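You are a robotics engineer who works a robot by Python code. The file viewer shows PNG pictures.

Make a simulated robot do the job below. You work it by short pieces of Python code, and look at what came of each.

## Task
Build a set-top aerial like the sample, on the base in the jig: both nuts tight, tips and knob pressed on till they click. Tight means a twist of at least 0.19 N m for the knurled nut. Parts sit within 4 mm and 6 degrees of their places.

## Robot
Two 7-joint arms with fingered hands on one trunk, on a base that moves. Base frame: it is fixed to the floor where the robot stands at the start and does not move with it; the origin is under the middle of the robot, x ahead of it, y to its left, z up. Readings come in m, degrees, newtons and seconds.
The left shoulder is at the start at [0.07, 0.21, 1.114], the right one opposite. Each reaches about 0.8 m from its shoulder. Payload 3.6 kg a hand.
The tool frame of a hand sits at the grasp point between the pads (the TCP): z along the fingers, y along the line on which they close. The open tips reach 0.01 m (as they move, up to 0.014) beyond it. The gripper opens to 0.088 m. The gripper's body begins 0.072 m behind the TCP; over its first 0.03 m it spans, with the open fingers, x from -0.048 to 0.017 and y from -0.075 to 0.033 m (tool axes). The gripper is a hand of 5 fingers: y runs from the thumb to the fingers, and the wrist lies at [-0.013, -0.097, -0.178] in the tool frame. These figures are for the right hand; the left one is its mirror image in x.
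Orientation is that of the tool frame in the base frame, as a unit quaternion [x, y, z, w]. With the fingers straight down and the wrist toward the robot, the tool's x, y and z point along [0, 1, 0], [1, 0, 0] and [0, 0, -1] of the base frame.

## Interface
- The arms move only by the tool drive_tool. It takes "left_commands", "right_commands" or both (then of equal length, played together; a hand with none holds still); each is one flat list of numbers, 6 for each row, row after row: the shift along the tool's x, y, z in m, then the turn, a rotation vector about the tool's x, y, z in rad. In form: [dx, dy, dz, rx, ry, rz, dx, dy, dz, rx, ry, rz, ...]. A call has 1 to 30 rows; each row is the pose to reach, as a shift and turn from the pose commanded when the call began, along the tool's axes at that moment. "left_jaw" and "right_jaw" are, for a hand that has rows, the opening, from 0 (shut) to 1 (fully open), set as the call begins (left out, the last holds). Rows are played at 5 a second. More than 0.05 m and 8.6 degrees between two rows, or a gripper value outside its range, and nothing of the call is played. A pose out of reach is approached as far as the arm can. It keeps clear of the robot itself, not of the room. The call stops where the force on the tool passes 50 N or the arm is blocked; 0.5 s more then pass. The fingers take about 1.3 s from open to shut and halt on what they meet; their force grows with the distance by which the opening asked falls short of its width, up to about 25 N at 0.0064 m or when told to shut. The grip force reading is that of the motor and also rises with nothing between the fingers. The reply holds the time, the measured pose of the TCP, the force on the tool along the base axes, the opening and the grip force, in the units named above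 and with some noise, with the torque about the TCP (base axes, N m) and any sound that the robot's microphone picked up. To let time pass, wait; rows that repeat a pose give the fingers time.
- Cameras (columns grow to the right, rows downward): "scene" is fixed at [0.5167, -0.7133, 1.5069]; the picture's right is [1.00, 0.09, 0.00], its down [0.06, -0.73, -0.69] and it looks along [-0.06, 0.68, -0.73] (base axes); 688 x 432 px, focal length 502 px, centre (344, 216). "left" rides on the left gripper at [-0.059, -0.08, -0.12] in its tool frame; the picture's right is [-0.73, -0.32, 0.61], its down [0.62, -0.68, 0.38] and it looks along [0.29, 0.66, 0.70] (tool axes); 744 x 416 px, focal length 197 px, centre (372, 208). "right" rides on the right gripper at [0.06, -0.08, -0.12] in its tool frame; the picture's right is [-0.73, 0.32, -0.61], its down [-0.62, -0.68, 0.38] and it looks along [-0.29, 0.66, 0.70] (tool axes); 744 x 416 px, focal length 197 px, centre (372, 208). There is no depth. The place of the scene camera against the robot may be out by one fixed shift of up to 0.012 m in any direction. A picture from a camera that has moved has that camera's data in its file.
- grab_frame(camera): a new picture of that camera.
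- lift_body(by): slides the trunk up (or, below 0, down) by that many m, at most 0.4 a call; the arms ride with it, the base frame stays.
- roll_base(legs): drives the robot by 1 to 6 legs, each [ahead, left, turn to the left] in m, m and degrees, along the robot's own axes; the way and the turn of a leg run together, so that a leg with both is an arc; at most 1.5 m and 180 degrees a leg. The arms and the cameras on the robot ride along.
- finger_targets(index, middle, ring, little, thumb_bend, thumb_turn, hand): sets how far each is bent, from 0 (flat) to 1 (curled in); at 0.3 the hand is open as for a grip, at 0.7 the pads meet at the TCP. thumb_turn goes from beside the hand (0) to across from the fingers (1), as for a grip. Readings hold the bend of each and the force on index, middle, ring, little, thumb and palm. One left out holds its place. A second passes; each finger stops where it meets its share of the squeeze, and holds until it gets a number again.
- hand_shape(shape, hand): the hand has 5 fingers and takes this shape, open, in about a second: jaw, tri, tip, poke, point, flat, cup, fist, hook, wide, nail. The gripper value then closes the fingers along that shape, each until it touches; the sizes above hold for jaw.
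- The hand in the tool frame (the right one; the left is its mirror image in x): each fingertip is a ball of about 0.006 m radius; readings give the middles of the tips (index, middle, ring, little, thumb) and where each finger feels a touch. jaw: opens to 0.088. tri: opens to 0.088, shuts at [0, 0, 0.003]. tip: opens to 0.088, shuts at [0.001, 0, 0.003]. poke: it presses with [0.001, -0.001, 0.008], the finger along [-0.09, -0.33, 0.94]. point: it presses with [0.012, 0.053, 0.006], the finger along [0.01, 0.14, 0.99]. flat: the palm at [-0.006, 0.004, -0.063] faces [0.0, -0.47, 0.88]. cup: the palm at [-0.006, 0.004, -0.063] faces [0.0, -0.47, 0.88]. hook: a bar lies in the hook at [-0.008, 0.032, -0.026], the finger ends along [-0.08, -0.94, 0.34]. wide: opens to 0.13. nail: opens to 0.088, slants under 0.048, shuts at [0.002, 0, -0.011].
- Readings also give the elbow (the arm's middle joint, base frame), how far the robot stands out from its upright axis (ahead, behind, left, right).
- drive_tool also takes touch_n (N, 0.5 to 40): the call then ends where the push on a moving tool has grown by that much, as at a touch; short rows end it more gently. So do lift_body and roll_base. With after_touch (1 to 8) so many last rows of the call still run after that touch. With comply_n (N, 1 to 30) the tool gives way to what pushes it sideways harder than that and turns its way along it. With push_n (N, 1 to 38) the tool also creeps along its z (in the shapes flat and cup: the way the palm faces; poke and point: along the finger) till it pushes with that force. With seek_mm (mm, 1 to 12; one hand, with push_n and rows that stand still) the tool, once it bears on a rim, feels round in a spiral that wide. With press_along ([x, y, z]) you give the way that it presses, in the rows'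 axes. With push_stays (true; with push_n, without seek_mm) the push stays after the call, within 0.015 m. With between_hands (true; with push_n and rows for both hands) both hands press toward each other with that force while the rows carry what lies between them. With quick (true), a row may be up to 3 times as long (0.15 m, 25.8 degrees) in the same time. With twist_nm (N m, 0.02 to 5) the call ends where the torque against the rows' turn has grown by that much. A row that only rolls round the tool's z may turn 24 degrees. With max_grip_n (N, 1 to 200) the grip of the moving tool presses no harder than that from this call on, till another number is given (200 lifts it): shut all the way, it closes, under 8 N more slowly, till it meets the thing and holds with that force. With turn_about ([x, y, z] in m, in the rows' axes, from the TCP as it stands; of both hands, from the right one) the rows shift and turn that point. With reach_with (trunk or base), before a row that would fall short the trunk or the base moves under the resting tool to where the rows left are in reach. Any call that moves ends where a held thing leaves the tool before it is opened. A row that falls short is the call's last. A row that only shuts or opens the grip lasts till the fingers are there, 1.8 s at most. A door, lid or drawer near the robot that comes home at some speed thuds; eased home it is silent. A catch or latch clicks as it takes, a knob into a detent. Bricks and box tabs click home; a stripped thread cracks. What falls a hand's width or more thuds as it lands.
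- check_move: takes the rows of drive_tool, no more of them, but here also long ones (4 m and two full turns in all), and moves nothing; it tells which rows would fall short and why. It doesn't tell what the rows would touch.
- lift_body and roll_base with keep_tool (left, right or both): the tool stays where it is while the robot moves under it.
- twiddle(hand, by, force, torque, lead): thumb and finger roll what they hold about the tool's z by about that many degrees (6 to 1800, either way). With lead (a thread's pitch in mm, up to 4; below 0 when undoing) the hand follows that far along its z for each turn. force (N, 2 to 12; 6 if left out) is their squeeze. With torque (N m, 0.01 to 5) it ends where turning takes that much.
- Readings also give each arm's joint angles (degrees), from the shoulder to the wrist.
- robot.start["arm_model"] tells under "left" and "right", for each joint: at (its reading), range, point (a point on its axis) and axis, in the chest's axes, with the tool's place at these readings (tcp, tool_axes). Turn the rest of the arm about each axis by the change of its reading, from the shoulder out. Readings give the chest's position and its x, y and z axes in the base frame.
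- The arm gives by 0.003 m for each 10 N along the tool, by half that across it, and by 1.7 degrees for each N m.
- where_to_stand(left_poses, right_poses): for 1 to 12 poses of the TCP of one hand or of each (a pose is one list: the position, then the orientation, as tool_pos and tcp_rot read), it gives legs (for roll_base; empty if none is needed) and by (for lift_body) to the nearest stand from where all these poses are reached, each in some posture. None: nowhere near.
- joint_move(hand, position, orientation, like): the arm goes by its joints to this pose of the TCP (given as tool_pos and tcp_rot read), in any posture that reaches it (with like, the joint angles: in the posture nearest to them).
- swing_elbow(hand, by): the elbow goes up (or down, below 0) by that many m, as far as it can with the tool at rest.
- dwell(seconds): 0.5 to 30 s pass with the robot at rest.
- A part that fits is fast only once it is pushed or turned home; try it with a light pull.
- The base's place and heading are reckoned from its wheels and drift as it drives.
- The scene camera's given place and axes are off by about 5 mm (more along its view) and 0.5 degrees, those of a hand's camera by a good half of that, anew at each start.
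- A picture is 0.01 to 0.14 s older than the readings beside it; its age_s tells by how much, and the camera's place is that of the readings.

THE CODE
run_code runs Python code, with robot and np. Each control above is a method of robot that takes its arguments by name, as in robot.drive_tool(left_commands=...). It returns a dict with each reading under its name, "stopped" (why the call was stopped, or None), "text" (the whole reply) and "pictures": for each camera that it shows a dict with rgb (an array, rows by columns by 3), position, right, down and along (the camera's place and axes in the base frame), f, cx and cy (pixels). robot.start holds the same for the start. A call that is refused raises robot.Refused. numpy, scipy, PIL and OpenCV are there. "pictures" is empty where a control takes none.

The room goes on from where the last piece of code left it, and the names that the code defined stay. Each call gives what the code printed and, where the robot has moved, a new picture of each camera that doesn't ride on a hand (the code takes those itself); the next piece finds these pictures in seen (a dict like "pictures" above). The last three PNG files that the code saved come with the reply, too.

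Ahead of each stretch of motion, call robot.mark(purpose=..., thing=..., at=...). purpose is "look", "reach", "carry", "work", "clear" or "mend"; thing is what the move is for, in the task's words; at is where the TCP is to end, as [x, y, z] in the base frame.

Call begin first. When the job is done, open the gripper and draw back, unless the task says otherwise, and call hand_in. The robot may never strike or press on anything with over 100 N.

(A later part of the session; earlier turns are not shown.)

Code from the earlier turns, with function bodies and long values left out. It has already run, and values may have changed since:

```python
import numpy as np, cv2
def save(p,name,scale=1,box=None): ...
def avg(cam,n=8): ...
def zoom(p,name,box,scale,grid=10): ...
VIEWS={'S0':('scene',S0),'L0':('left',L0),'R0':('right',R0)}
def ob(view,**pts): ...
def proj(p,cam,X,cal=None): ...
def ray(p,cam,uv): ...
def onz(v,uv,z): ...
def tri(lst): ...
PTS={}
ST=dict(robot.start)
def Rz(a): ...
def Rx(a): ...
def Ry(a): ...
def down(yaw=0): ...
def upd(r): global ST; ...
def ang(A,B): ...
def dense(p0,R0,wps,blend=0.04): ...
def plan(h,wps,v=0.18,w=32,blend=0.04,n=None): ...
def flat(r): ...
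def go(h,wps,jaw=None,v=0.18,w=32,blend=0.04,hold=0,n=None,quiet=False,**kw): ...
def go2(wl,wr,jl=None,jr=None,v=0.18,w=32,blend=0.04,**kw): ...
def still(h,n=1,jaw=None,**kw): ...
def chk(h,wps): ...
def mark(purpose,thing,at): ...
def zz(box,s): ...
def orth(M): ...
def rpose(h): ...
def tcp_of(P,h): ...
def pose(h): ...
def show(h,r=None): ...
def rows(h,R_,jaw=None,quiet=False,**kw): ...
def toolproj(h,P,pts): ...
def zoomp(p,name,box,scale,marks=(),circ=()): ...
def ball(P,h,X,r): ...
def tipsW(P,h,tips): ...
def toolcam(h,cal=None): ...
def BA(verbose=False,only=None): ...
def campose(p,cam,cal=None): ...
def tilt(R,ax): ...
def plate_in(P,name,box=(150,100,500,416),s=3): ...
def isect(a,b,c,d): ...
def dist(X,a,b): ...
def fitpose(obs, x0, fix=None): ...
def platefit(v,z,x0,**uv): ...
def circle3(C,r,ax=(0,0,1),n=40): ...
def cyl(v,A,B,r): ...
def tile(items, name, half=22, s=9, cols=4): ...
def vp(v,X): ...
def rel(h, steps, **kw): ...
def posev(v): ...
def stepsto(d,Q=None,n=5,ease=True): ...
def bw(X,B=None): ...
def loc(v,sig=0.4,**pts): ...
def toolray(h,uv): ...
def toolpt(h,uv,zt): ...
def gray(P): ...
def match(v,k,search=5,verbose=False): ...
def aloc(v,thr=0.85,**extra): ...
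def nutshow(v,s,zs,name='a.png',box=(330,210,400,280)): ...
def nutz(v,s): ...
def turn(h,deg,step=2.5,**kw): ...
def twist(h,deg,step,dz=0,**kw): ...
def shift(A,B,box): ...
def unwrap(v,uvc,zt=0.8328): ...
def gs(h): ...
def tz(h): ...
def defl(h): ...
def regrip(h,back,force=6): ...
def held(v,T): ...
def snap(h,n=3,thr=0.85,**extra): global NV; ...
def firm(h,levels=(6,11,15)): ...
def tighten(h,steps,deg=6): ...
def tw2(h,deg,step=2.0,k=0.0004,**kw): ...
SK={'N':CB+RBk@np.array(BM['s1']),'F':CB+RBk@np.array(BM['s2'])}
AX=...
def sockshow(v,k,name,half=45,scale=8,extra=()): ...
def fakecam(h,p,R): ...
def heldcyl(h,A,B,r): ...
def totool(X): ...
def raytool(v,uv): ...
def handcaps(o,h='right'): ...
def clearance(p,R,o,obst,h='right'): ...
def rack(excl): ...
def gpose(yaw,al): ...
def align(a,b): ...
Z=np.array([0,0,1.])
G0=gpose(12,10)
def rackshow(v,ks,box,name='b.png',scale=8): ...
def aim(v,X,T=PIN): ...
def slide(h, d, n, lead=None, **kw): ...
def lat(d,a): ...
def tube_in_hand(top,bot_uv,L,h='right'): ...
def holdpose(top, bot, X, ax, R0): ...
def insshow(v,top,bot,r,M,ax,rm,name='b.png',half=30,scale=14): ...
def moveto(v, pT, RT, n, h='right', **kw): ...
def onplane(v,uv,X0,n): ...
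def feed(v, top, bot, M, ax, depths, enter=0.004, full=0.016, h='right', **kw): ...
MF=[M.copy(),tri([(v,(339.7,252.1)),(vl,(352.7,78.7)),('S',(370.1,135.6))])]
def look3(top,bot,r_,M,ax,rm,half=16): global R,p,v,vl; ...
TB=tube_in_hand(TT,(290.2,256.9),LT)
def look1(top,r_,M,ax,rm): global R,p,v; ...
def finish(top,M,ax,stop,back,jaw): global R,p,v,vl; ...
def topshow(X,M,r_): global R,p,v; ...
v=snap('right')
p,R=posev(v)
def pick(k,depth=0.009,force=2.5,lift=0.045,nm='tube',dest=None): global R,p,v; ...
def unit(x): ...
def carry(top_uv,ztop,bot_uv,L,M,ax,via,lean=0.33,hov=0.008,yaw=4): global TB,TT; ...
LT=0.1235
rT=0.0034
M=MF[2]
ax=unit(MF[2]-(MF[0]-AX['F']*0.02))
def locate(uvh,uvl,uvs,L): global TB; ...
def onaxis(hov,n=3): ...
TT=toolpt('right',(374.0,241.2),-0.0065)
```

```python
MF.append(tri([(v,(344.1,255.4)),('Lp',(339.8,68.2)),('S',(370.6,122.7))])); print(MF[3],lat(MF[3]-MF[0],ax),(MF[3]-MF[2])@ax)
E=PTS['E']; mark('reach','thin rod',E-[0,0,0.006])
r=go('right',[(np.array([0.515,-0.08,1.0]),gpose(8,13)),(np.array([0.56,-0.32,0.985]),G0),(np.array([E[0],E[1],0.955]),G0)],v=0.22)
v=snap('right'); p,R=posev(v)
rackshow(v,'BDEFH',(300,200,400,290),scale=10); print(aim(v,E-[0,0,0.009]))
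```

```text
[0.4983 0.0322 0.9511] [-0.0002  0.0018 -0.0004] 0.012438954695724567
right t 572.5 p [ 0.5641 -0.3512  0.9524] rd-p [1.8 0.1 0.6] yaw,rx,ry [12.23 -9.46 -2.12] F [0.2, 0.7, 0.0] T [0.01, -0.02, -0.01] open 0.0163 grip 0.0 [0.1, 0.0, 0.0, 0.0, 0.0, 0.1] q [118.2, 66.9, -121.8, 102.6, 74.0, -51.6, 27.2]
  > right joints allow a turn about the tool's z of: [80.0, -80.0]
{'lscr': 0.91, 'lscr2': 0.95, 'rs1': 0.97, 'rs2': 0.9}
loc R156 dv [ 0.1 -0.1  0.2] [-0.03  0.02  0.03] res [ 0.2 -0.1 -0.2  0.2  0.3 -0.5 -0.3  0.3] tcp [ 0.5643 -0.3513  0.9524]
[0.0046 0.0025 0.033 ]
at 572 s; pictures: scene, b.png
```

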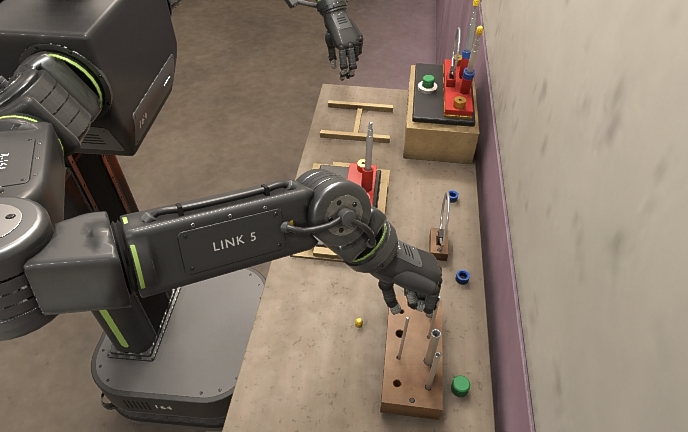

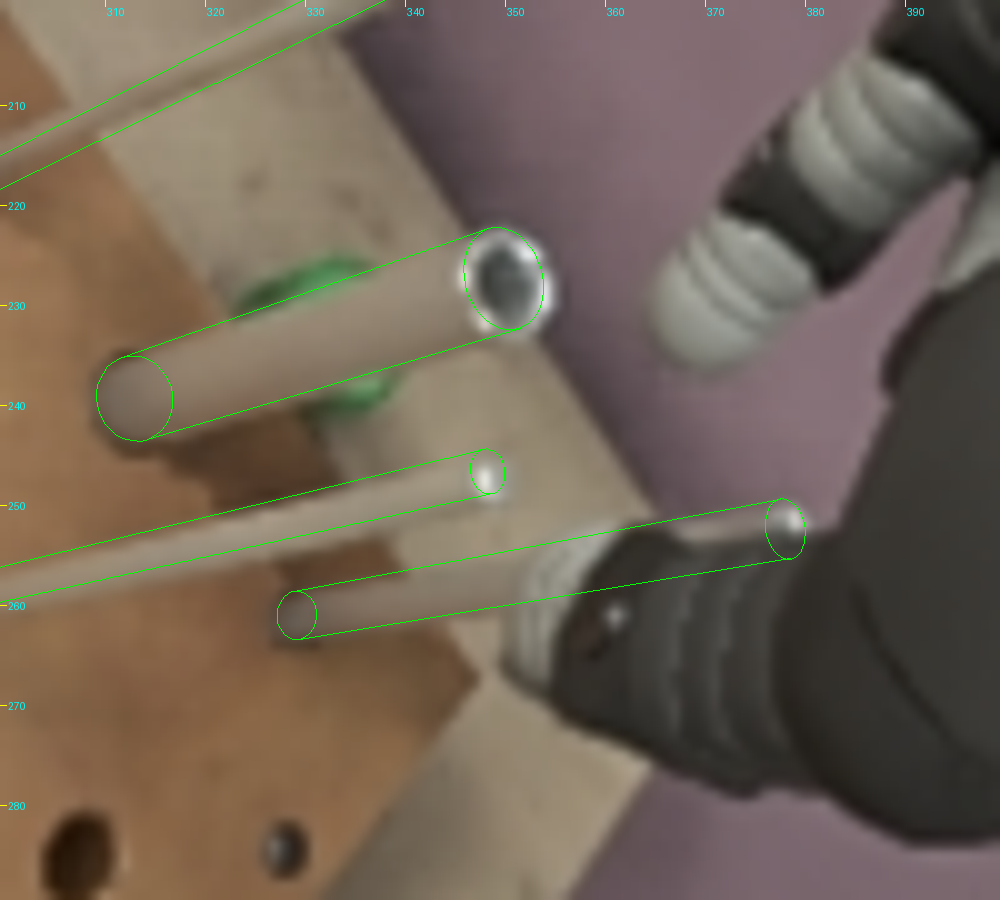

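```python
PTS['E']=onz(v,(348.6,247.3),0.9252); print(PTS['E']); PIN=np.array([-0.0005,0.0012,0.003])
X=PTS['E']-[0,0,0.010]; d=aim(v,X); up=R.T@Z
r=slide('right',d,5,lat(d,up))
v=snap('right'); p,R=posev(v); e=aim(v,X); print('resid',np.round(e*1000,1))
rackshow(v,'E',(345,215,395,275),'c.png',scale=12)
```

```text
[ 0.5678 -0.3522  0.9252]
right t 573.8 p [ 0.5697 -0.3514  0.9181] rd-p [-0.3  0.4  1.6] yaw,rx,ry [12.24 -9.65 -2.19] F [-0.3, -0.3, -0.4] T [-0.02, 0.04, 0.0] open 0.0163 grip 0.0 [0.1, 0.0, 0.0, 0.0, 0.0, 0.1] q [113.6, 66.1, -122.4, 101.7, 70.1, -47.5, 29.8]
  > right joints allow a turn about the tool's z of: [90.0, -80.0]
{'lscr': 0.91, 'lscr2': 0.91, 'rs1': 0.97, 'rs2': 0.92}
loc R157 dv [-0.   0.3 -1.7] [-0.02 -0.04  0.05] res [ 0.3 -0.  -0.3 -0.   0.3 -0.3 -0.2  0.6] tcp [ 0.5682 -0.3511  0.919 ]
resid [-0.  -1.6  0.9]
at 574 s; pictures: scene, c.png
```

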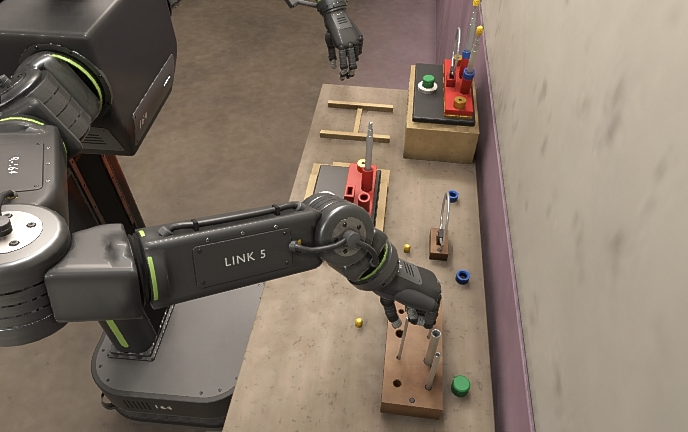

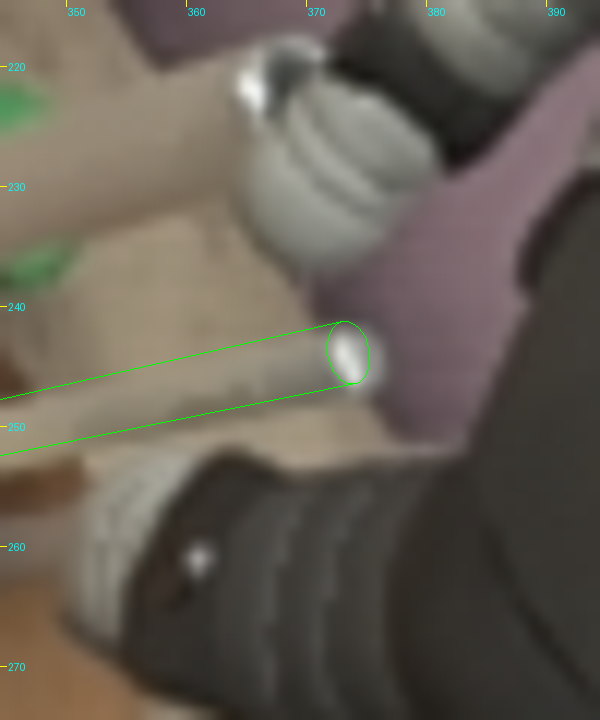

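```python
ST.pop('right_touch',None); e=np.array([-0.0004,-0.0016,0.0007])
r=rows('right',[list(e)+[0,0,0]]*5,jaw=0.001/0.088,max_grip_n=3,quiet=True); gs('right')
v=snap('right'); p,R=posev(v); rackshow(v,'E',(345,215,395,275),'c.png',scale=12)
```

```text
t 575.1 F [-0.1, -0.4, 0.0] mean [-0.12, -0.03, 0.08] T [-0.05, 0.02, 0.01] open 0.0002 grip 2.7 [4.3, 0.1, 0.1, 0.0, 4.1, 0.0] [[0.0007, 0.0043, 0.0036], [-0.0069, -0.003, -0.0435], [0.0004, -0.0089, 0.0029]] [[0.0013, 0.0, 0.0048], None, None, None, [0.0001, -0.004, 0.0035]]
{'lscr': 0.92, 'lscr2': 0.92, 'rs1': 0.97, 'rs2': 0.95}
loc R158 dv [-0.4 -0.2 -0.2] [-0.04 -0.01  0.05] res [ 0.1 -0.2 -0.1  0.2  0.1 -0.4 -0.3  0.3] tcp [ 0.5674 -0.3528  0.9181]
at 575 s; pictures: scene, c.png
```

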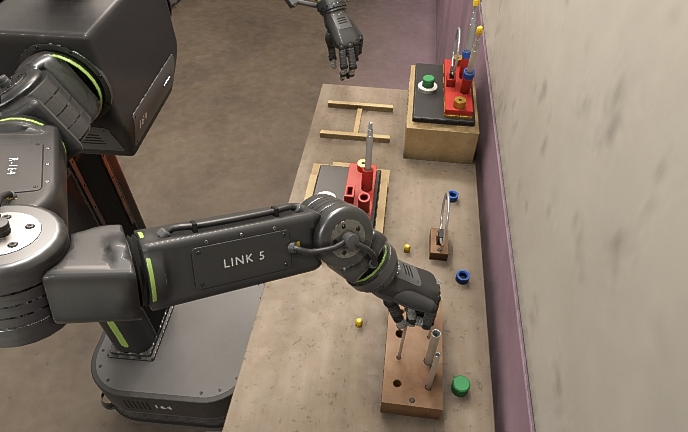

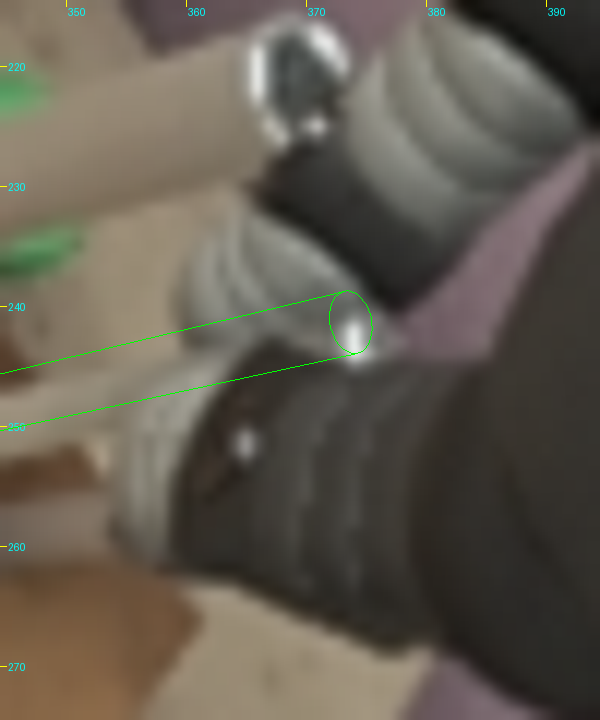

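```python
mark('carry','thin rod',MF[3]+ax*0.012)
r=slide('right',R.T@Z*0.045,6); gs('right')
v=snap('right'); p,R=posev(v); zoom(VIEWS[v][1],'b.png',(270,215,390,285),10)
```

```text
right t 576.7 p [ 0.567  -0.3536  0.9629] rd-p [0.9 0.3 0.4] yaw,rx,ry [12.31 -9.62 -2.23] F [0.2, 1.2, 0.0] T [0.0, 0.0, -0.03] open 0.0002 grip 2.9 [4.2, 0.1, 0.0, 0.0, 4.2, 0.0] q [117.4, 66.9, -119.1, 101.4, 75.3, -53.2, 25.3]
  > right joints allow a turn about the tool's z of: [80.0, -80.0]
t 576.7 F [0.2, 1.2, 0.0] mean [-0.12, -0.03, 0.08] T [0.0, 0.0, -0.03] open 0.0002 grip 2.9 [4.2, 0.1, 0.0, 0.0, 4.2, 0.0] [[0.002, 0.0043, 0.0049], [-0.0072, -0.003, -0.0431], [0.0004, -0.0089, 0.0029]] [[0.0011, 0.0004, 0.004], None, None, None, [0.0012, -0.0037, 0.0029]]
{'lscr': 0.92, 'lscr2': 0.9, 'rs1': 0.97, 'rs2': 0.95}
loc R159 dv [-0.3 -0.6  0.2] [-0.01 -0.    0.09] res [ 0.2 -0.  -0.1  0.   0.2 -0.4 -0.6  0.2] tcp [ 0.5673 -0.353   0.9626]
at 577 s; pictures: scene, b.png
```

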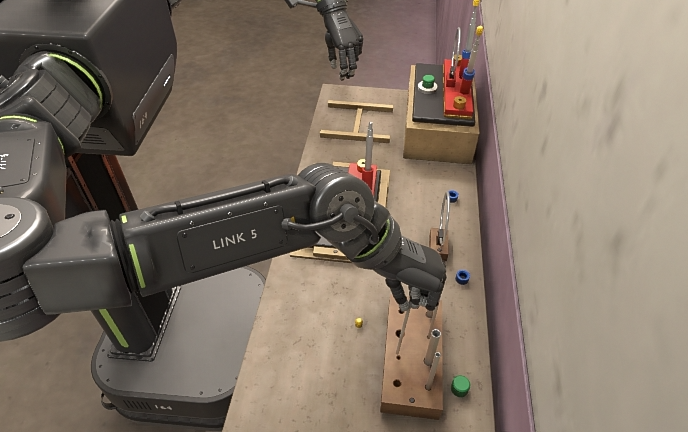

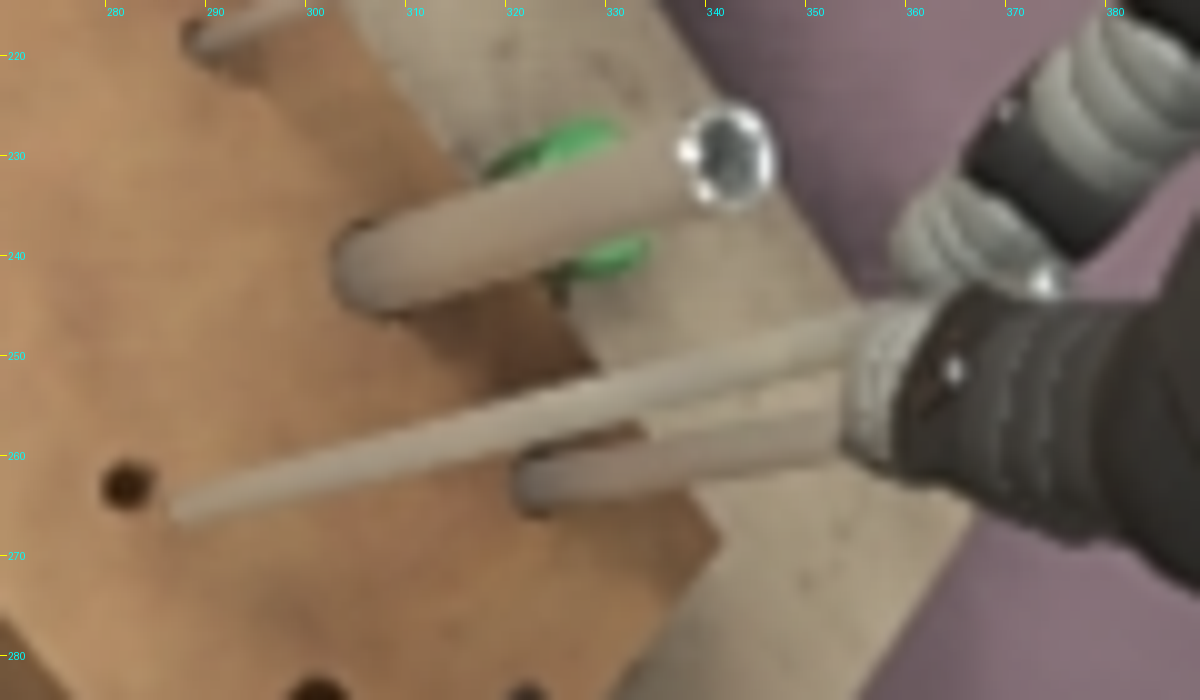

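```python
LT=0.139; rT=0.002; M=MF[3]; ax=unit(MF[3]-(MF[0]-AX['F']*0.02)); print(ax)
carry((374.2,242.9),-0.007,(288.5,265.0),LT,M,ax,[((0.535,-0.335,1.005),0.02),((0.505,-0.10,1.10),0.6)],lean=0.4,hov=0.009)
look3(TT,TB,rT,M,ax,0.0034,half=14)
```

```text
[0.0007 0.2415 0.9704]
[-0.0011 -0.0002 -0.007 ] [ 0.0223 -0.0052  0.1299]
[0.4988 0.0471 1.0912]
right t 581.0 p [0.4995 0.0472 1.0916] rd-p [0.1 0.6 1.5] yaw,rx,ry [  4.38 -15.04  -2.96] F [0.1, -0.4, 0.5] T [0.02, 0.01, 0.0] open 0.0002 grip 3.5 [4.1, 0.0, 0.0, 0.0, 4.1, 0.0] q [139.9, 0.3, -117.6, 92.6, 98.8, -71.7, 75.3]
  > right joints allow a turn about the tool's z of: [30.0, -100.0]
t 581.0 F [0.1, -0.4, 0.5] mean [-0.12, -0.03, 0.08] T [0.02, 0.01, 0.0] open 0.0002 grip 3.5 [4.1, 0.0, 0.0, 0.0, 4.1, 0.0] [[0.002, 0.0043, 0.0049], [-0.0072, -0.003, -0.0431], [0.0016, -0.0098, 0.0031]] [[0.0022, -0.0006, 0.0036], None, None, None, [0.0013, -0.0039, 0.0034]]
{'scrN': 0.94, 'scrF': 0.94, 'rs1': 0.92, 'rs2': 0.93}
loc R160 dv [-0.1 -0.3 -0.1] [-0.01 -0.    0.02] res [ 0.3 -0.2 -0.1 -0.1 -0.3 -0.1  0.1  0.4] tcp [0.4996 0.0475 1.0916]
bot [ 1.1  0.4 -0.1] 9.6 top [  0.7 -19.5   4.8]
at 581 s; pictures: scene, a.png, b.png
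```

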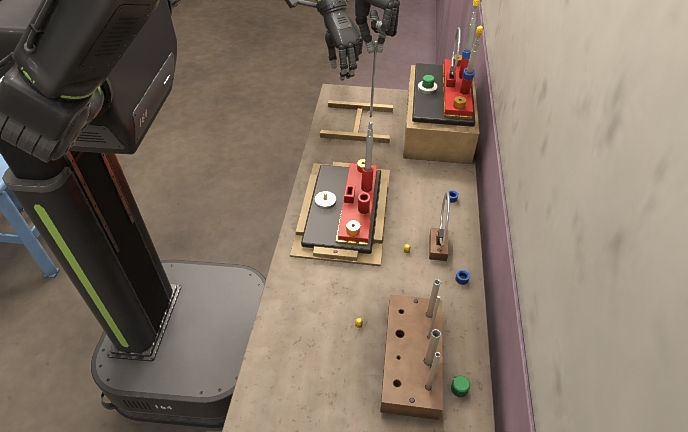

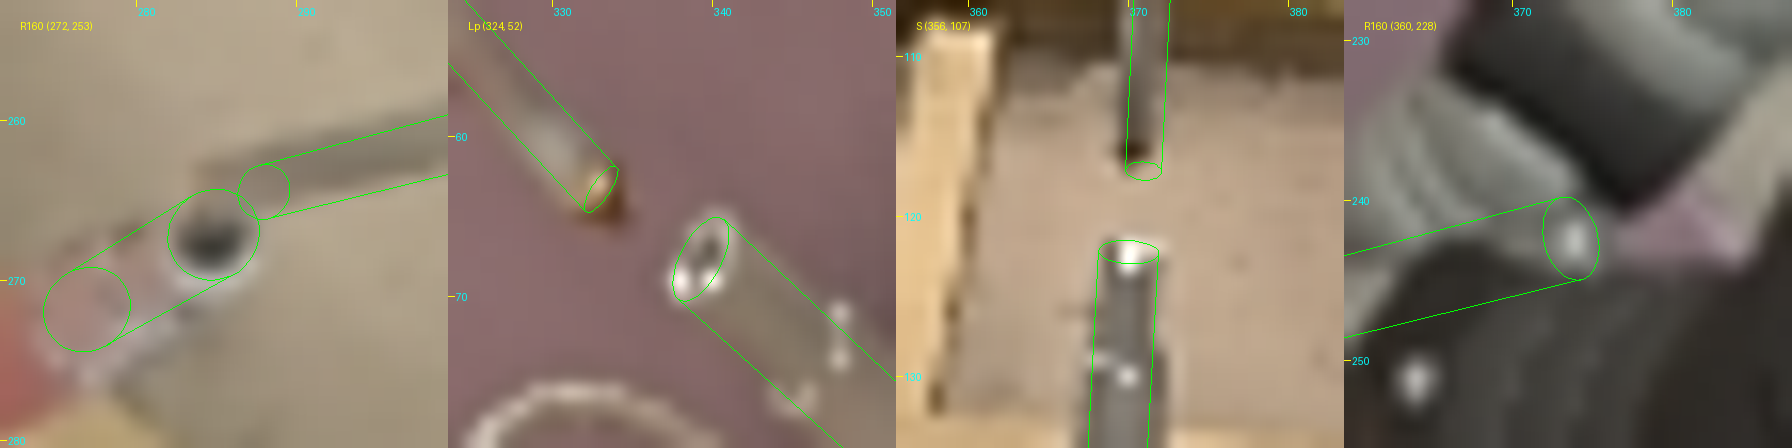

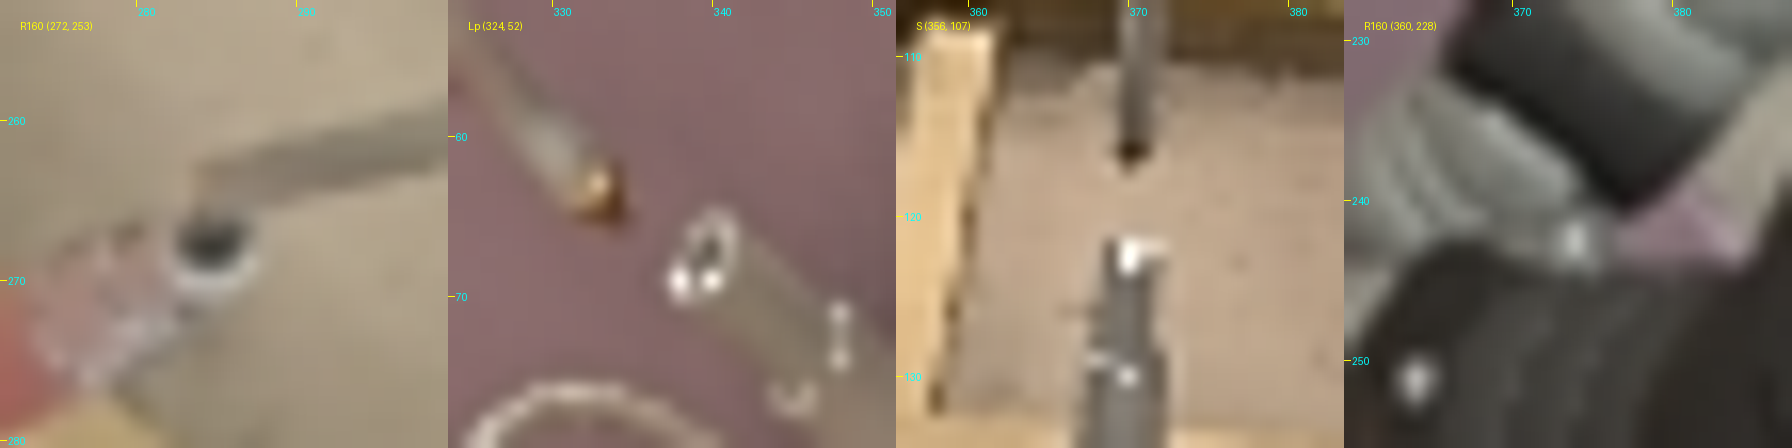

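```python
Mh=onplane(v,(285.3,268.1),M,ax); print(np.round((Mh-M)*1000,1)); M=(M+Mh)/2
TT=toolpt('right',(374.2,243.2),-0.007)
locate((286.5,264.8),(333.4,64.0),(370.8,116.2),LT)
onaxis(0.005); look3(TT,TB,rT,M,ax,0.0034,half=14)
```

```text
[-0.5 -0.2  0.1]
tri [0.4979 0.0376 0.9613] len 0.1378 [array([-0. , -0.2]), array([-0.1, -0.2]), array([-0.1,  0.1])]
hand [0.4982 0.037  0.9601]
off [-0.1  2.7 -0.7] 10.5
right t 582.0 p [0.5001 0.0454 1.0862] rd-p [ 1.3 -1.9  1.5] yaw,rx,ry [  4.41 -15.03  -2.88] F [0.3, 0.2, -0.7] T [-0.02, 0.01, 0.03] open 0.0002 grip 2.8 [4.1, 0.0, 0.0, 0.0, 4.1, 0.0] q [139.7, 0.8, -118.0, 93.7, 98.1, -71.2, 76.2]
  > right joints allow a turn about the tool's z of: [30.0, -100.0]
{'scrN': 0.92, 'scrF': 0.94, 'lscr': 0.89, 'lscr2': 0.9, 'rs1': 0.92, 'rs2': 0.92}
loc R161 dv [ 0.7  0.3 -0.2] [-0.08  0.07 -0.  ] res [ 0.2 -0.1 -0.   0.   0.1 -0.4  0.1  0.1 -0.1  0.1 -0.   0.5] tcp [0.4999 0.0446 1.0869]
bot [ 0.1  1.  -0.2] 5.2 top [  1.  -21.    5.2]
at 582 s; pictures: scene, a.png, b.png
```

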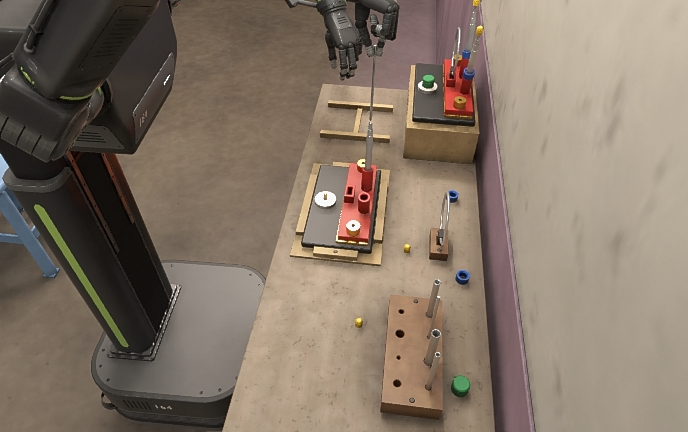

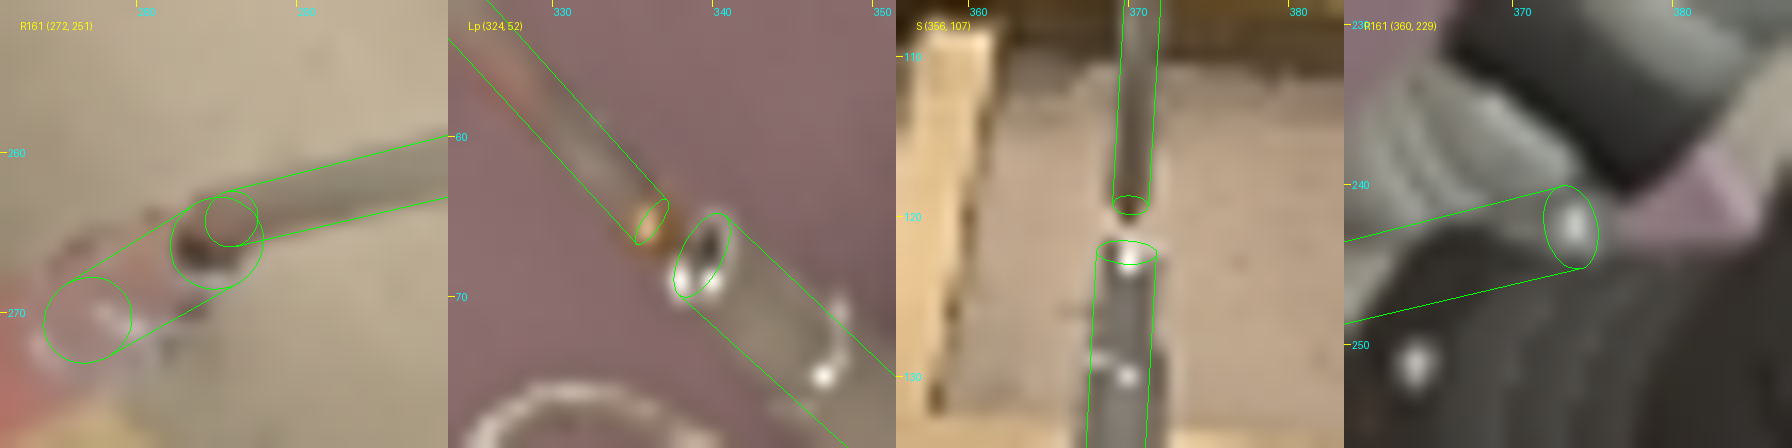

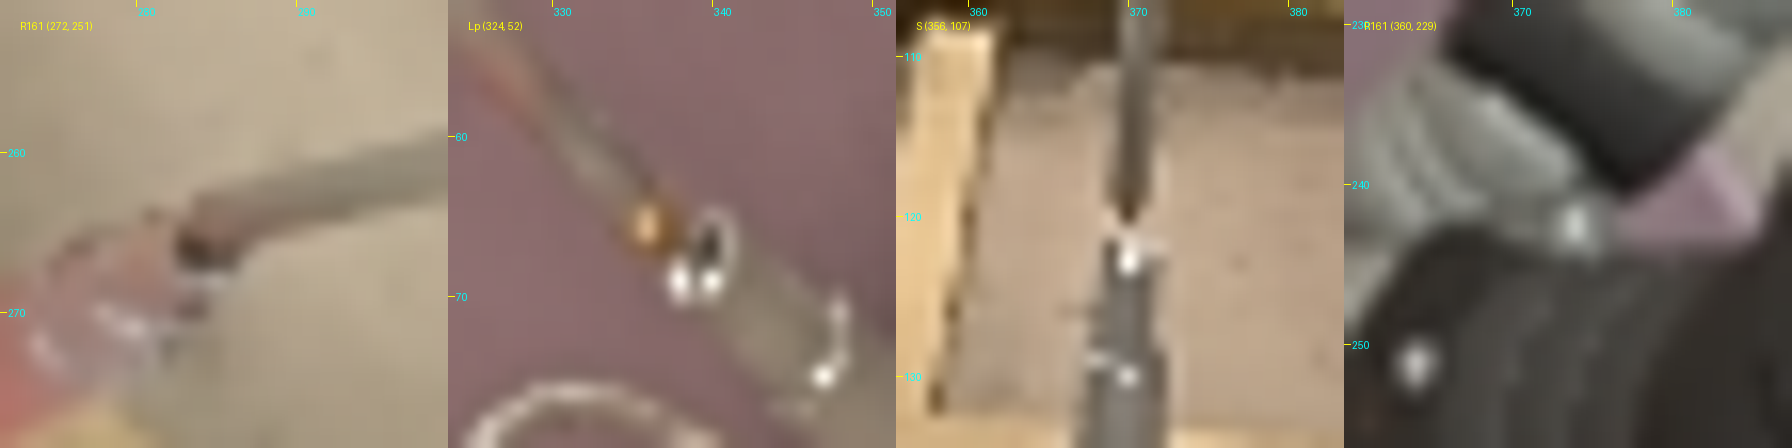

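```python
r=feed(v,TT,TB,M,ax,[-0.003,-0.0005,0.0012,0.0025,0.004,0.0055,0.008,0.014,0.022],enter=0.0012,full=0.008,touch_n=2.5); gs('right')
look1(TT,rT,M,ax,0.0034)
```

```text
right t 584.6 p [0.4978 0.0571 1.0548] rd-p [1.7 0.1 1.2] yaw,rx,ry [  4.5  -15.12  -3.06] F [-1.1, -0.2, 0.2] T [0.0, 0.01, 0.0] open 0.0002 grip 2.8 [4.1, 0.0, 0.0, 0.0, 4.1, 0.0] q [135.3, -1.2, -117.2, 94.4, 93.6, -71.8, 80.9]
  > right joints allow a turn about the tool's z of: [30.0, -110.0]
t 584.6 F [-1.1, -0.2, 0.2] mean [-0.12, -0.03, 0.08] T [0.0, 0.01, 0.0] open 0.0002 grip 2.8 [4.1, 0.0, 0.0, 0.0, 4.1, 0.0] [[0.002, 0.0043, 0.0049], [-0.0072, -0.003, -0.0431], [0.0016, -0.0098, 0.0031]] [[0.0006, -0.0002, 0.0028], None, None, None, [0.0011, -0.0036, 0.0029]]
{'scrN': 0.89, 'scrF': 0.94, 'lscr': 0.87, 'lscr2': 0.93, 'rs1': 0.96}
loc R162 dv [-0.2 -0.4 -0.3] [-0.01 -0.02  0.04] res [ 0.1  0.2 -0.  -0.2  0.1 -0.4 -0.   0.1 -0.2  0.1] tcp [0.4977 0.0576 1.0549]
top [-1.2 -1.3  0.3] 113.8
at 585 s; pictures: scene, b.png
```

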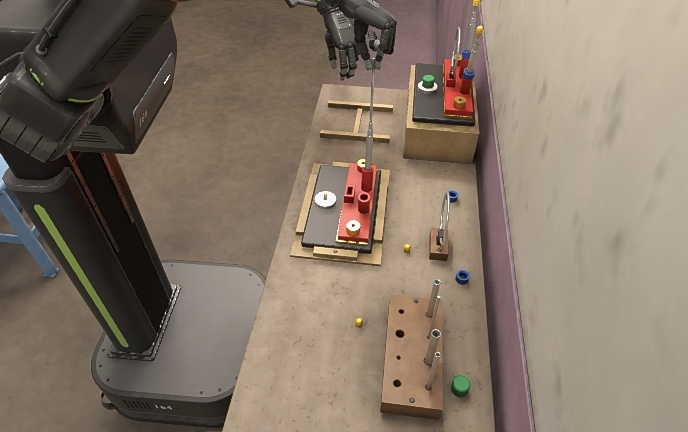

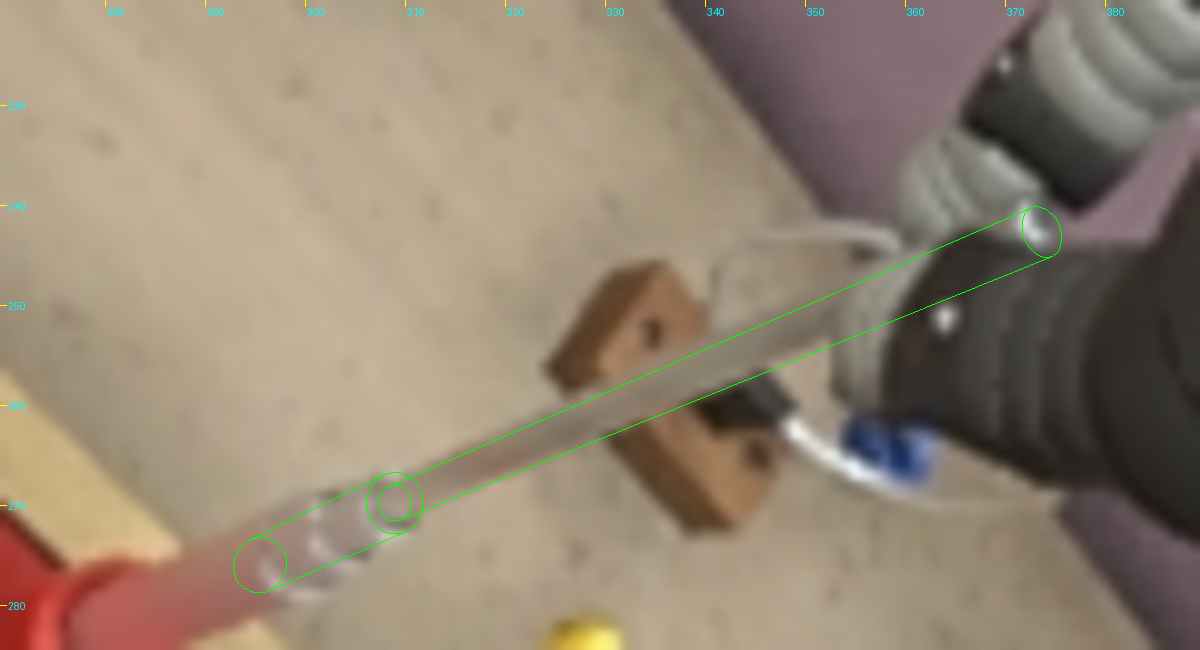

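```python
finish(TT,M,ax,0.023,0.033,0.024)
topshow(M+ax*0.020,M,rT)
```

```text
right t 586.7 p [0.4995 0.0378 0.9657] rd-p [-0.   0.3  1.9] yaw,rx,ry [  4.45 -15.15  -2.89] F [0.4, -1.8, 1.1] T [0.01, -0.01, -0.02] open 0.0002 grip 2.6 [4.8, 0.0, 0.0, 0.0, 5.1, 0.0] q [126.2, -0.4, -122.0, 101.4, 80.9, -68.9, 92.5]
  > right joints allow a turn about the tool's z of: [30.0, -120.0]
t 586.7 F [0.4, -1.8, 1.1] mean [-0.12, -0.03, 0.08] T [0.01, -0.01, -0.02] open 0.0002 grip 2.6 [4.8, 0.0, 0.0, 0.0, 5.1, 0.0] [[0.0018, 0.0021, 0.0028], [-0.0072, -0.003, -0.0431], [-0.0002, -0.0095, 0.0027]] [[0.0003, -0.0004, 0.0032], None, None, None, [-0.0003, -0.0057, 0.0026]]
right t 589.4 p [0.4978 0.0452 0.9977] rd-p [0.2 0.4 0.6] yaw,rx,ry [  4.41 -15.02  -2.91] F [0.6, -0.5, -0.8] T [0.0, -0.01, 0.02] open 0.0249 grip 0.1 [0.0, 0.0, 0.0, 0.0, 0.0, 0.0] q [128.5, 0.2, -118.7, 99.6, 84.4, -71.2, 88.5]
  > right joints allow a turn about the tool's z of: [30.0, -120.0]
{'scrN': 0.86, 'scrF': 0.96, 'lscr2': 0.9, 'rs1': 0.95}
loc R163 dv [ 0.3 -0.   0.5] [-0.    0.01  0.01] res [ 0.2  0.   0.1 -0.1 -0.   0.  -0.2  0.1] tcp [0.4983 0.0449 0.9977]
at 589 s; pictures: scene, a.png
```

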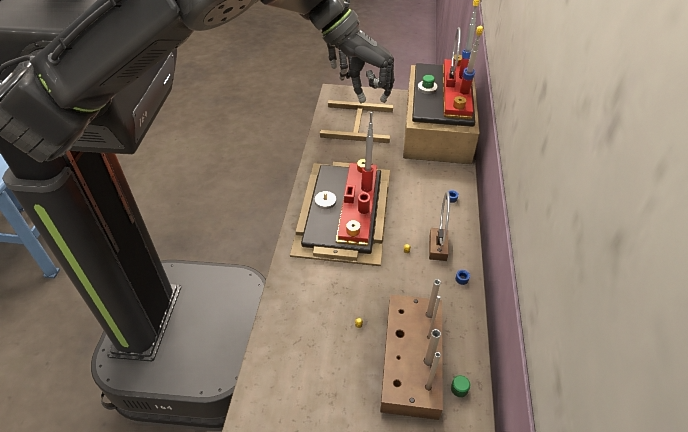

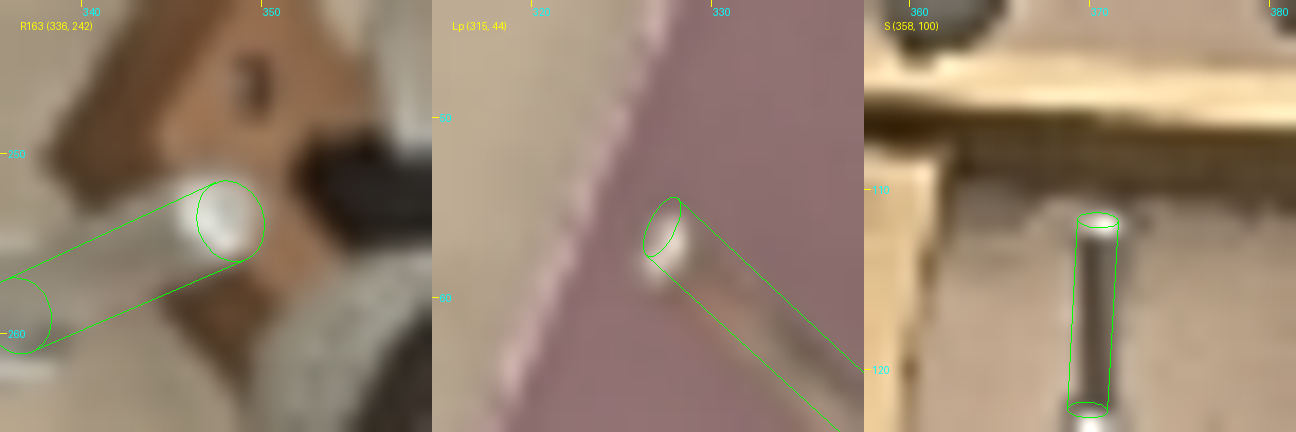

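```python
MF.append(tri([(v,(348.3,253.8)),('Lp',(327.8,57.5)),('S',(371.2,112.2))])); print(MF[4],lat(MF[4]-MF[0],ax),(MF[4]-MF[3])@ax,(MF[4]-MF[0])@ax); axF=ax.copy()
X=PTS['F']; mark('reach','thickest tube',X-[0,0,0.006])
r=go('right',[(np.array([0.525,-0.06,1.015]),gpose(8,13)),(np.array([0.60,-0.325,0.985]),G0),(np.array([X[0],X[1],0.94]),G0)],v=0.22)
v=snap('right'); p,R=posev(v)
rackshow(v,'BDFH',(290,190,410,300),scale=8); print(aim(v,X-[0,0,0.009]))
```

```text
[0.4984 0.0375 0.9702] [-0.0001  0.0012 -0.0003] 0.019728525109389675 0.11469321736054545
right t 593.2 p [ 0.6119 -0.3538  0.9423] rd-p [-0.5  0.8  0.6] yaw,rx,ry [12.08 -9.7  -2.28] F [0.0, 0.0, 1.2] T [0.02, 0.03, 0.0] open 0.0249 grip 0.0 [0.0, 0.0, 0.1, 0.0, 0.1, 0.1] q [116.0, 58.1, -125.1, 90.5, 79.6, -45.0, 23.7]
  > right joints allow a turn about the tool's z of: [90.0, -70.0]
{'lscr': 0.87, 'rs1': 0.94, 'rs2': 0.91}
loc R164 dv [-0.9 -0.1 -1.3] [-0.07 -0.04  0.12] res [ 0.2 -0.1 -0.  -0.3 -0.4  0.5] tcp [ 0.6104 -0.3529  0.9423]
[ 0.0101 -0.0022  0.0539]
at 593 s; pictures: scene, b.png
```

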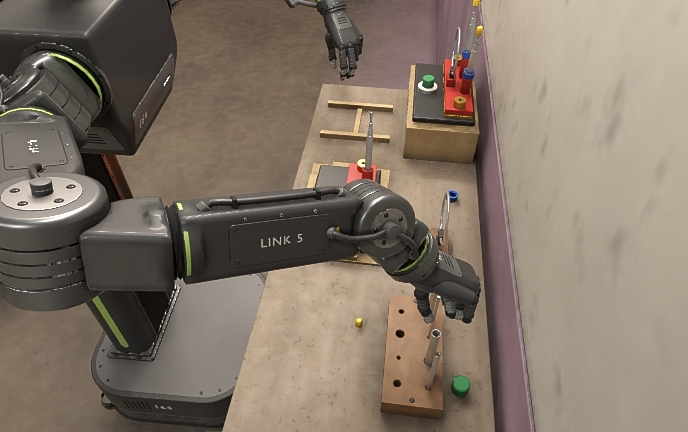

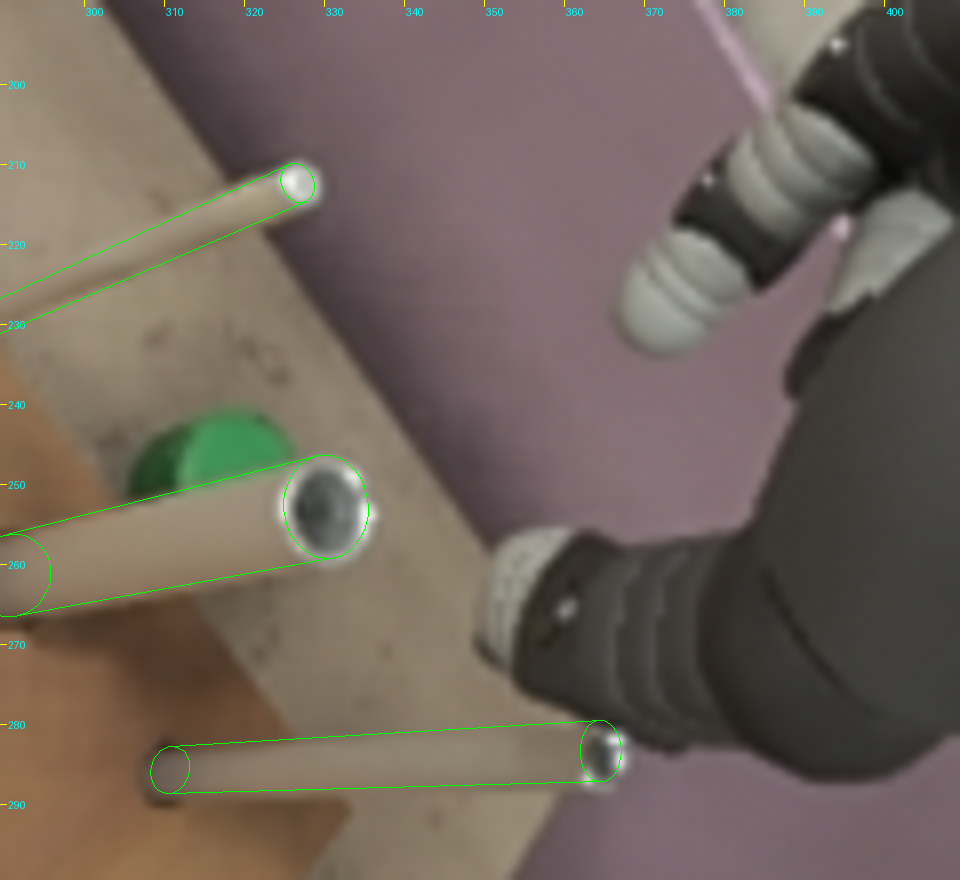

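```python
PIN=np.array([-0.0005,0.0008,0.003])
print(pick('F',nm='thickest tube',dest=SK['N']+AX['N']*0.064))
```

```text
{'lscr': 0.87, 'rs1': 0.94, 'rs2': 0.91}
loc R165 dv [ 0.4 -0.4 -0.2] [-0.08  0.04  0.1 ] res [ 0.1  0.1  0.1 -0.6 -0.2  0.5] tcp [ 0.6077 -0.353   0.8873]
resid [ 0.1  0.6 -0.3] [0.0, 0.6, 0.1]
t 596.9 F [0.1, -0.5, 0.4] mean [-0.2, 0.17, 0.18] T [0.01, 0.01, 0.04] open 0.0068 grip 2.0 [3.2, 0.0, 0.0, 0.0, 3.3, 0.0] [[0.0006, 0.0104, 0.0029], [-0.0074, -0.003, -0.0433], [0.0003, -0.011, 0.003]] [[0.0008, 0.0061, 0.0038], None, None, None, [0.0001, -0.0061, 0.0032]]
{'lscr': 0.86, 'rs1': 0.94, 'rs2': 0.92}
loc R166 dv [ 0.7 -0.5  0.2] [-0.09  0.07  0.11] res [ 0.2  0.1  0.  -0.5 -0.2  0.4] tcp [ 0.6082 -0.3534  0.8874]
right t 598.5 p [ 0.6083 -0.3519  0.9318] rd-p [1.  1.  0.9] yaw,rx,ry [12.06 -9.69 -2.22] F [0.6, -0.3, 0.5] T [0.0, 0.03, 0.01] open 0.0068 grip 1.9 [3.2, 0.0, 0.0, 0.0, 3.2, 0.0] q [112.2, 59.3, -121.4, 91.2, 76.7, -45.7, 24.6]
  > right joints allow a turn about the tool's z of: [90.0, -70.0]
t 598.5 F [0.6, -0.3, 0.5] mean [-0.2, 0.17, 0.18] T [0.0, 0.03, 0.01] open 0.0068 grip 1.9 [3.2, 0.0, 0.0, 0.0, 3.2, 0.0] [[0.0006, 0.0104, 0.0029], [-0.0074, -0.003, -0.0433], [0.0003, -0.011, 0.003]] [[0.0007, 0.0064, 0.003], None, None, None, [-0.0001, -0.0066, 0.0037]]
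{'lscr': 0.89, 'rs1': 0.94, 'rs2': 0.91}
loc R167 dv [-0.4 -0.3 -0.3] [-0.04 -0.01  0.06] res [ 0.   0.1  0.1 -0.4 -0.2  0.3] tcp [ 0.608  -0.3514  0.9318]
True
at 599 s; pictures: scene, c.png, a.png, b.png
```

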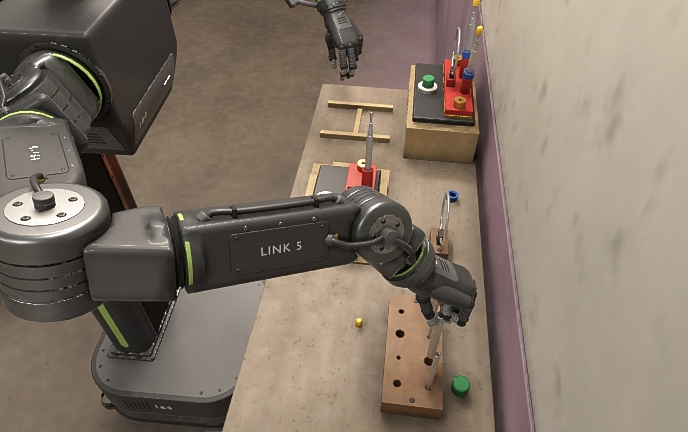

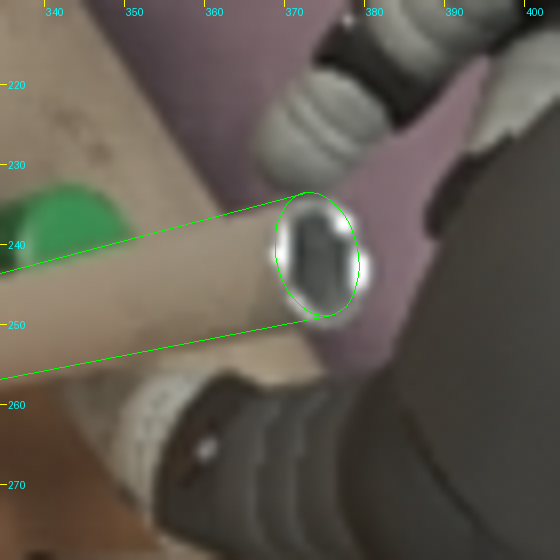

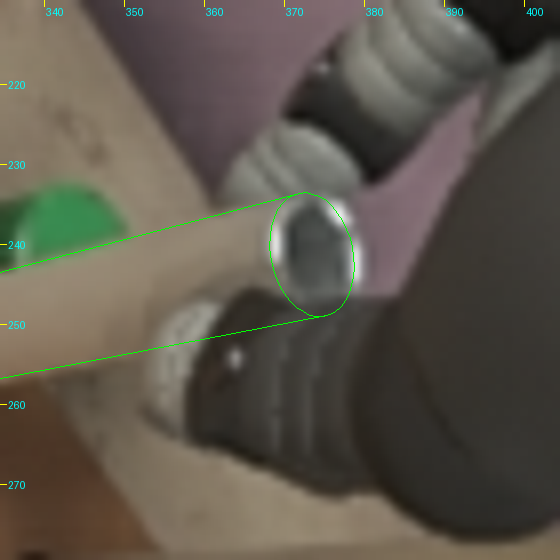

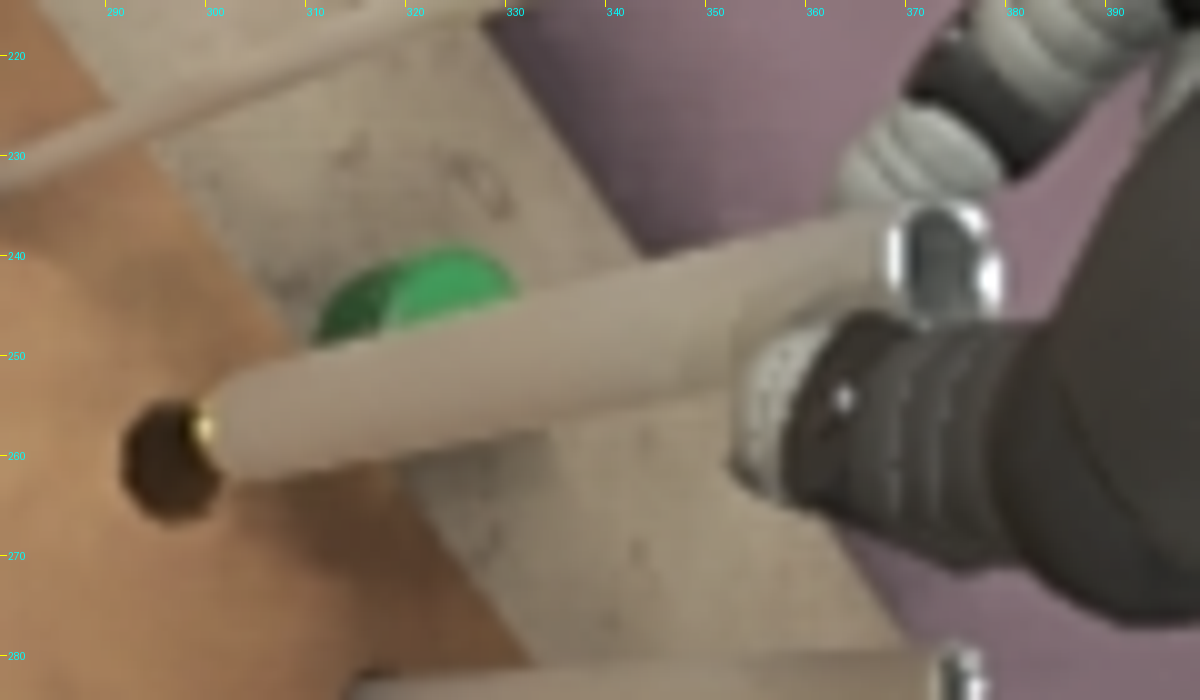

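```python
LT=0.1075; rT=0.006; SK['N']=SK['N']+np.array([0,-0.0005,0.0002]); M=SK['N'].copy(); ax=AX['N']
carry((374.3,241.8),-0.006,(305.0,256.9),LT,M,ax,[((0.555,-0.345,0.96),0.02),((0.505,-0.17,0.995),0.6)],lean=0.35,hov=0.009,yaw=8)
look3(TT,TB,rT,M,ax,0.011,half=18)
```

```text
[-0.0014  0.0014 -0.006 ] [0.0168 0.0024 0.0999]
[ 0.4932 -0.0767  0.9691]
right t 602.3 p [ 0.4944 -0.0767  0.9682] rd-p [ 0.7 -0.5 -0.3] yaw,rx,ry [ 8.08 -5.81 -0.94] F [-0.4, -0.4, -0.6] T [-0.04, 0.0, -0.01] open 0.0072 grip 2.6 [3.1, 0.0, 0.1, 0.0, 3.0, 0.1] q [119.5, 32.5, -115.9, 119.9, 67.5, -67.8, 83.7]
  > right joints allow a turn about the tool's z of: [90.0, -130.0]
t 602.3 F [-0.4, -0.4, -0.6] mean [-0.2, 0.17, 0.18] T [-0.04, 0.0, -0.01] open 0.0072 grip 2.6 [3.1, 0.0, 0.1, 0.0, 3.0, 0.1] [[-0.0005, 0.011, 0.0033], [-0.0074, -0.003, -0.0433], [0.0002, -0.0096, 0.0022]] [[0.0007, 0.0073, 0.0041], None, None, None, [0.0002, -0.005, 0.0029]]
{'scrN': 0.96, 'scrF': 0.97, 'lscr': 0.9, 'lscr2': 0.94, 'rs1': 0.97, 'rs2': 0.96}
loc R168 dv [0.2 0.1 0.2] [-0.03  0.02  0.04] res [ 0.2  0.1  0.1  0.   0.1 -0.1 -0.1 -0.2 -0.3 -0.4 -0.1  0.6] tcp [ 0.4946 -0.0771  0.9681]
bot [ 1.2 -1.1 -0.2] 8.2 top [ 2.  13.7  2.9]
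at 602 s; pictures: scene, a.png, b.png
```

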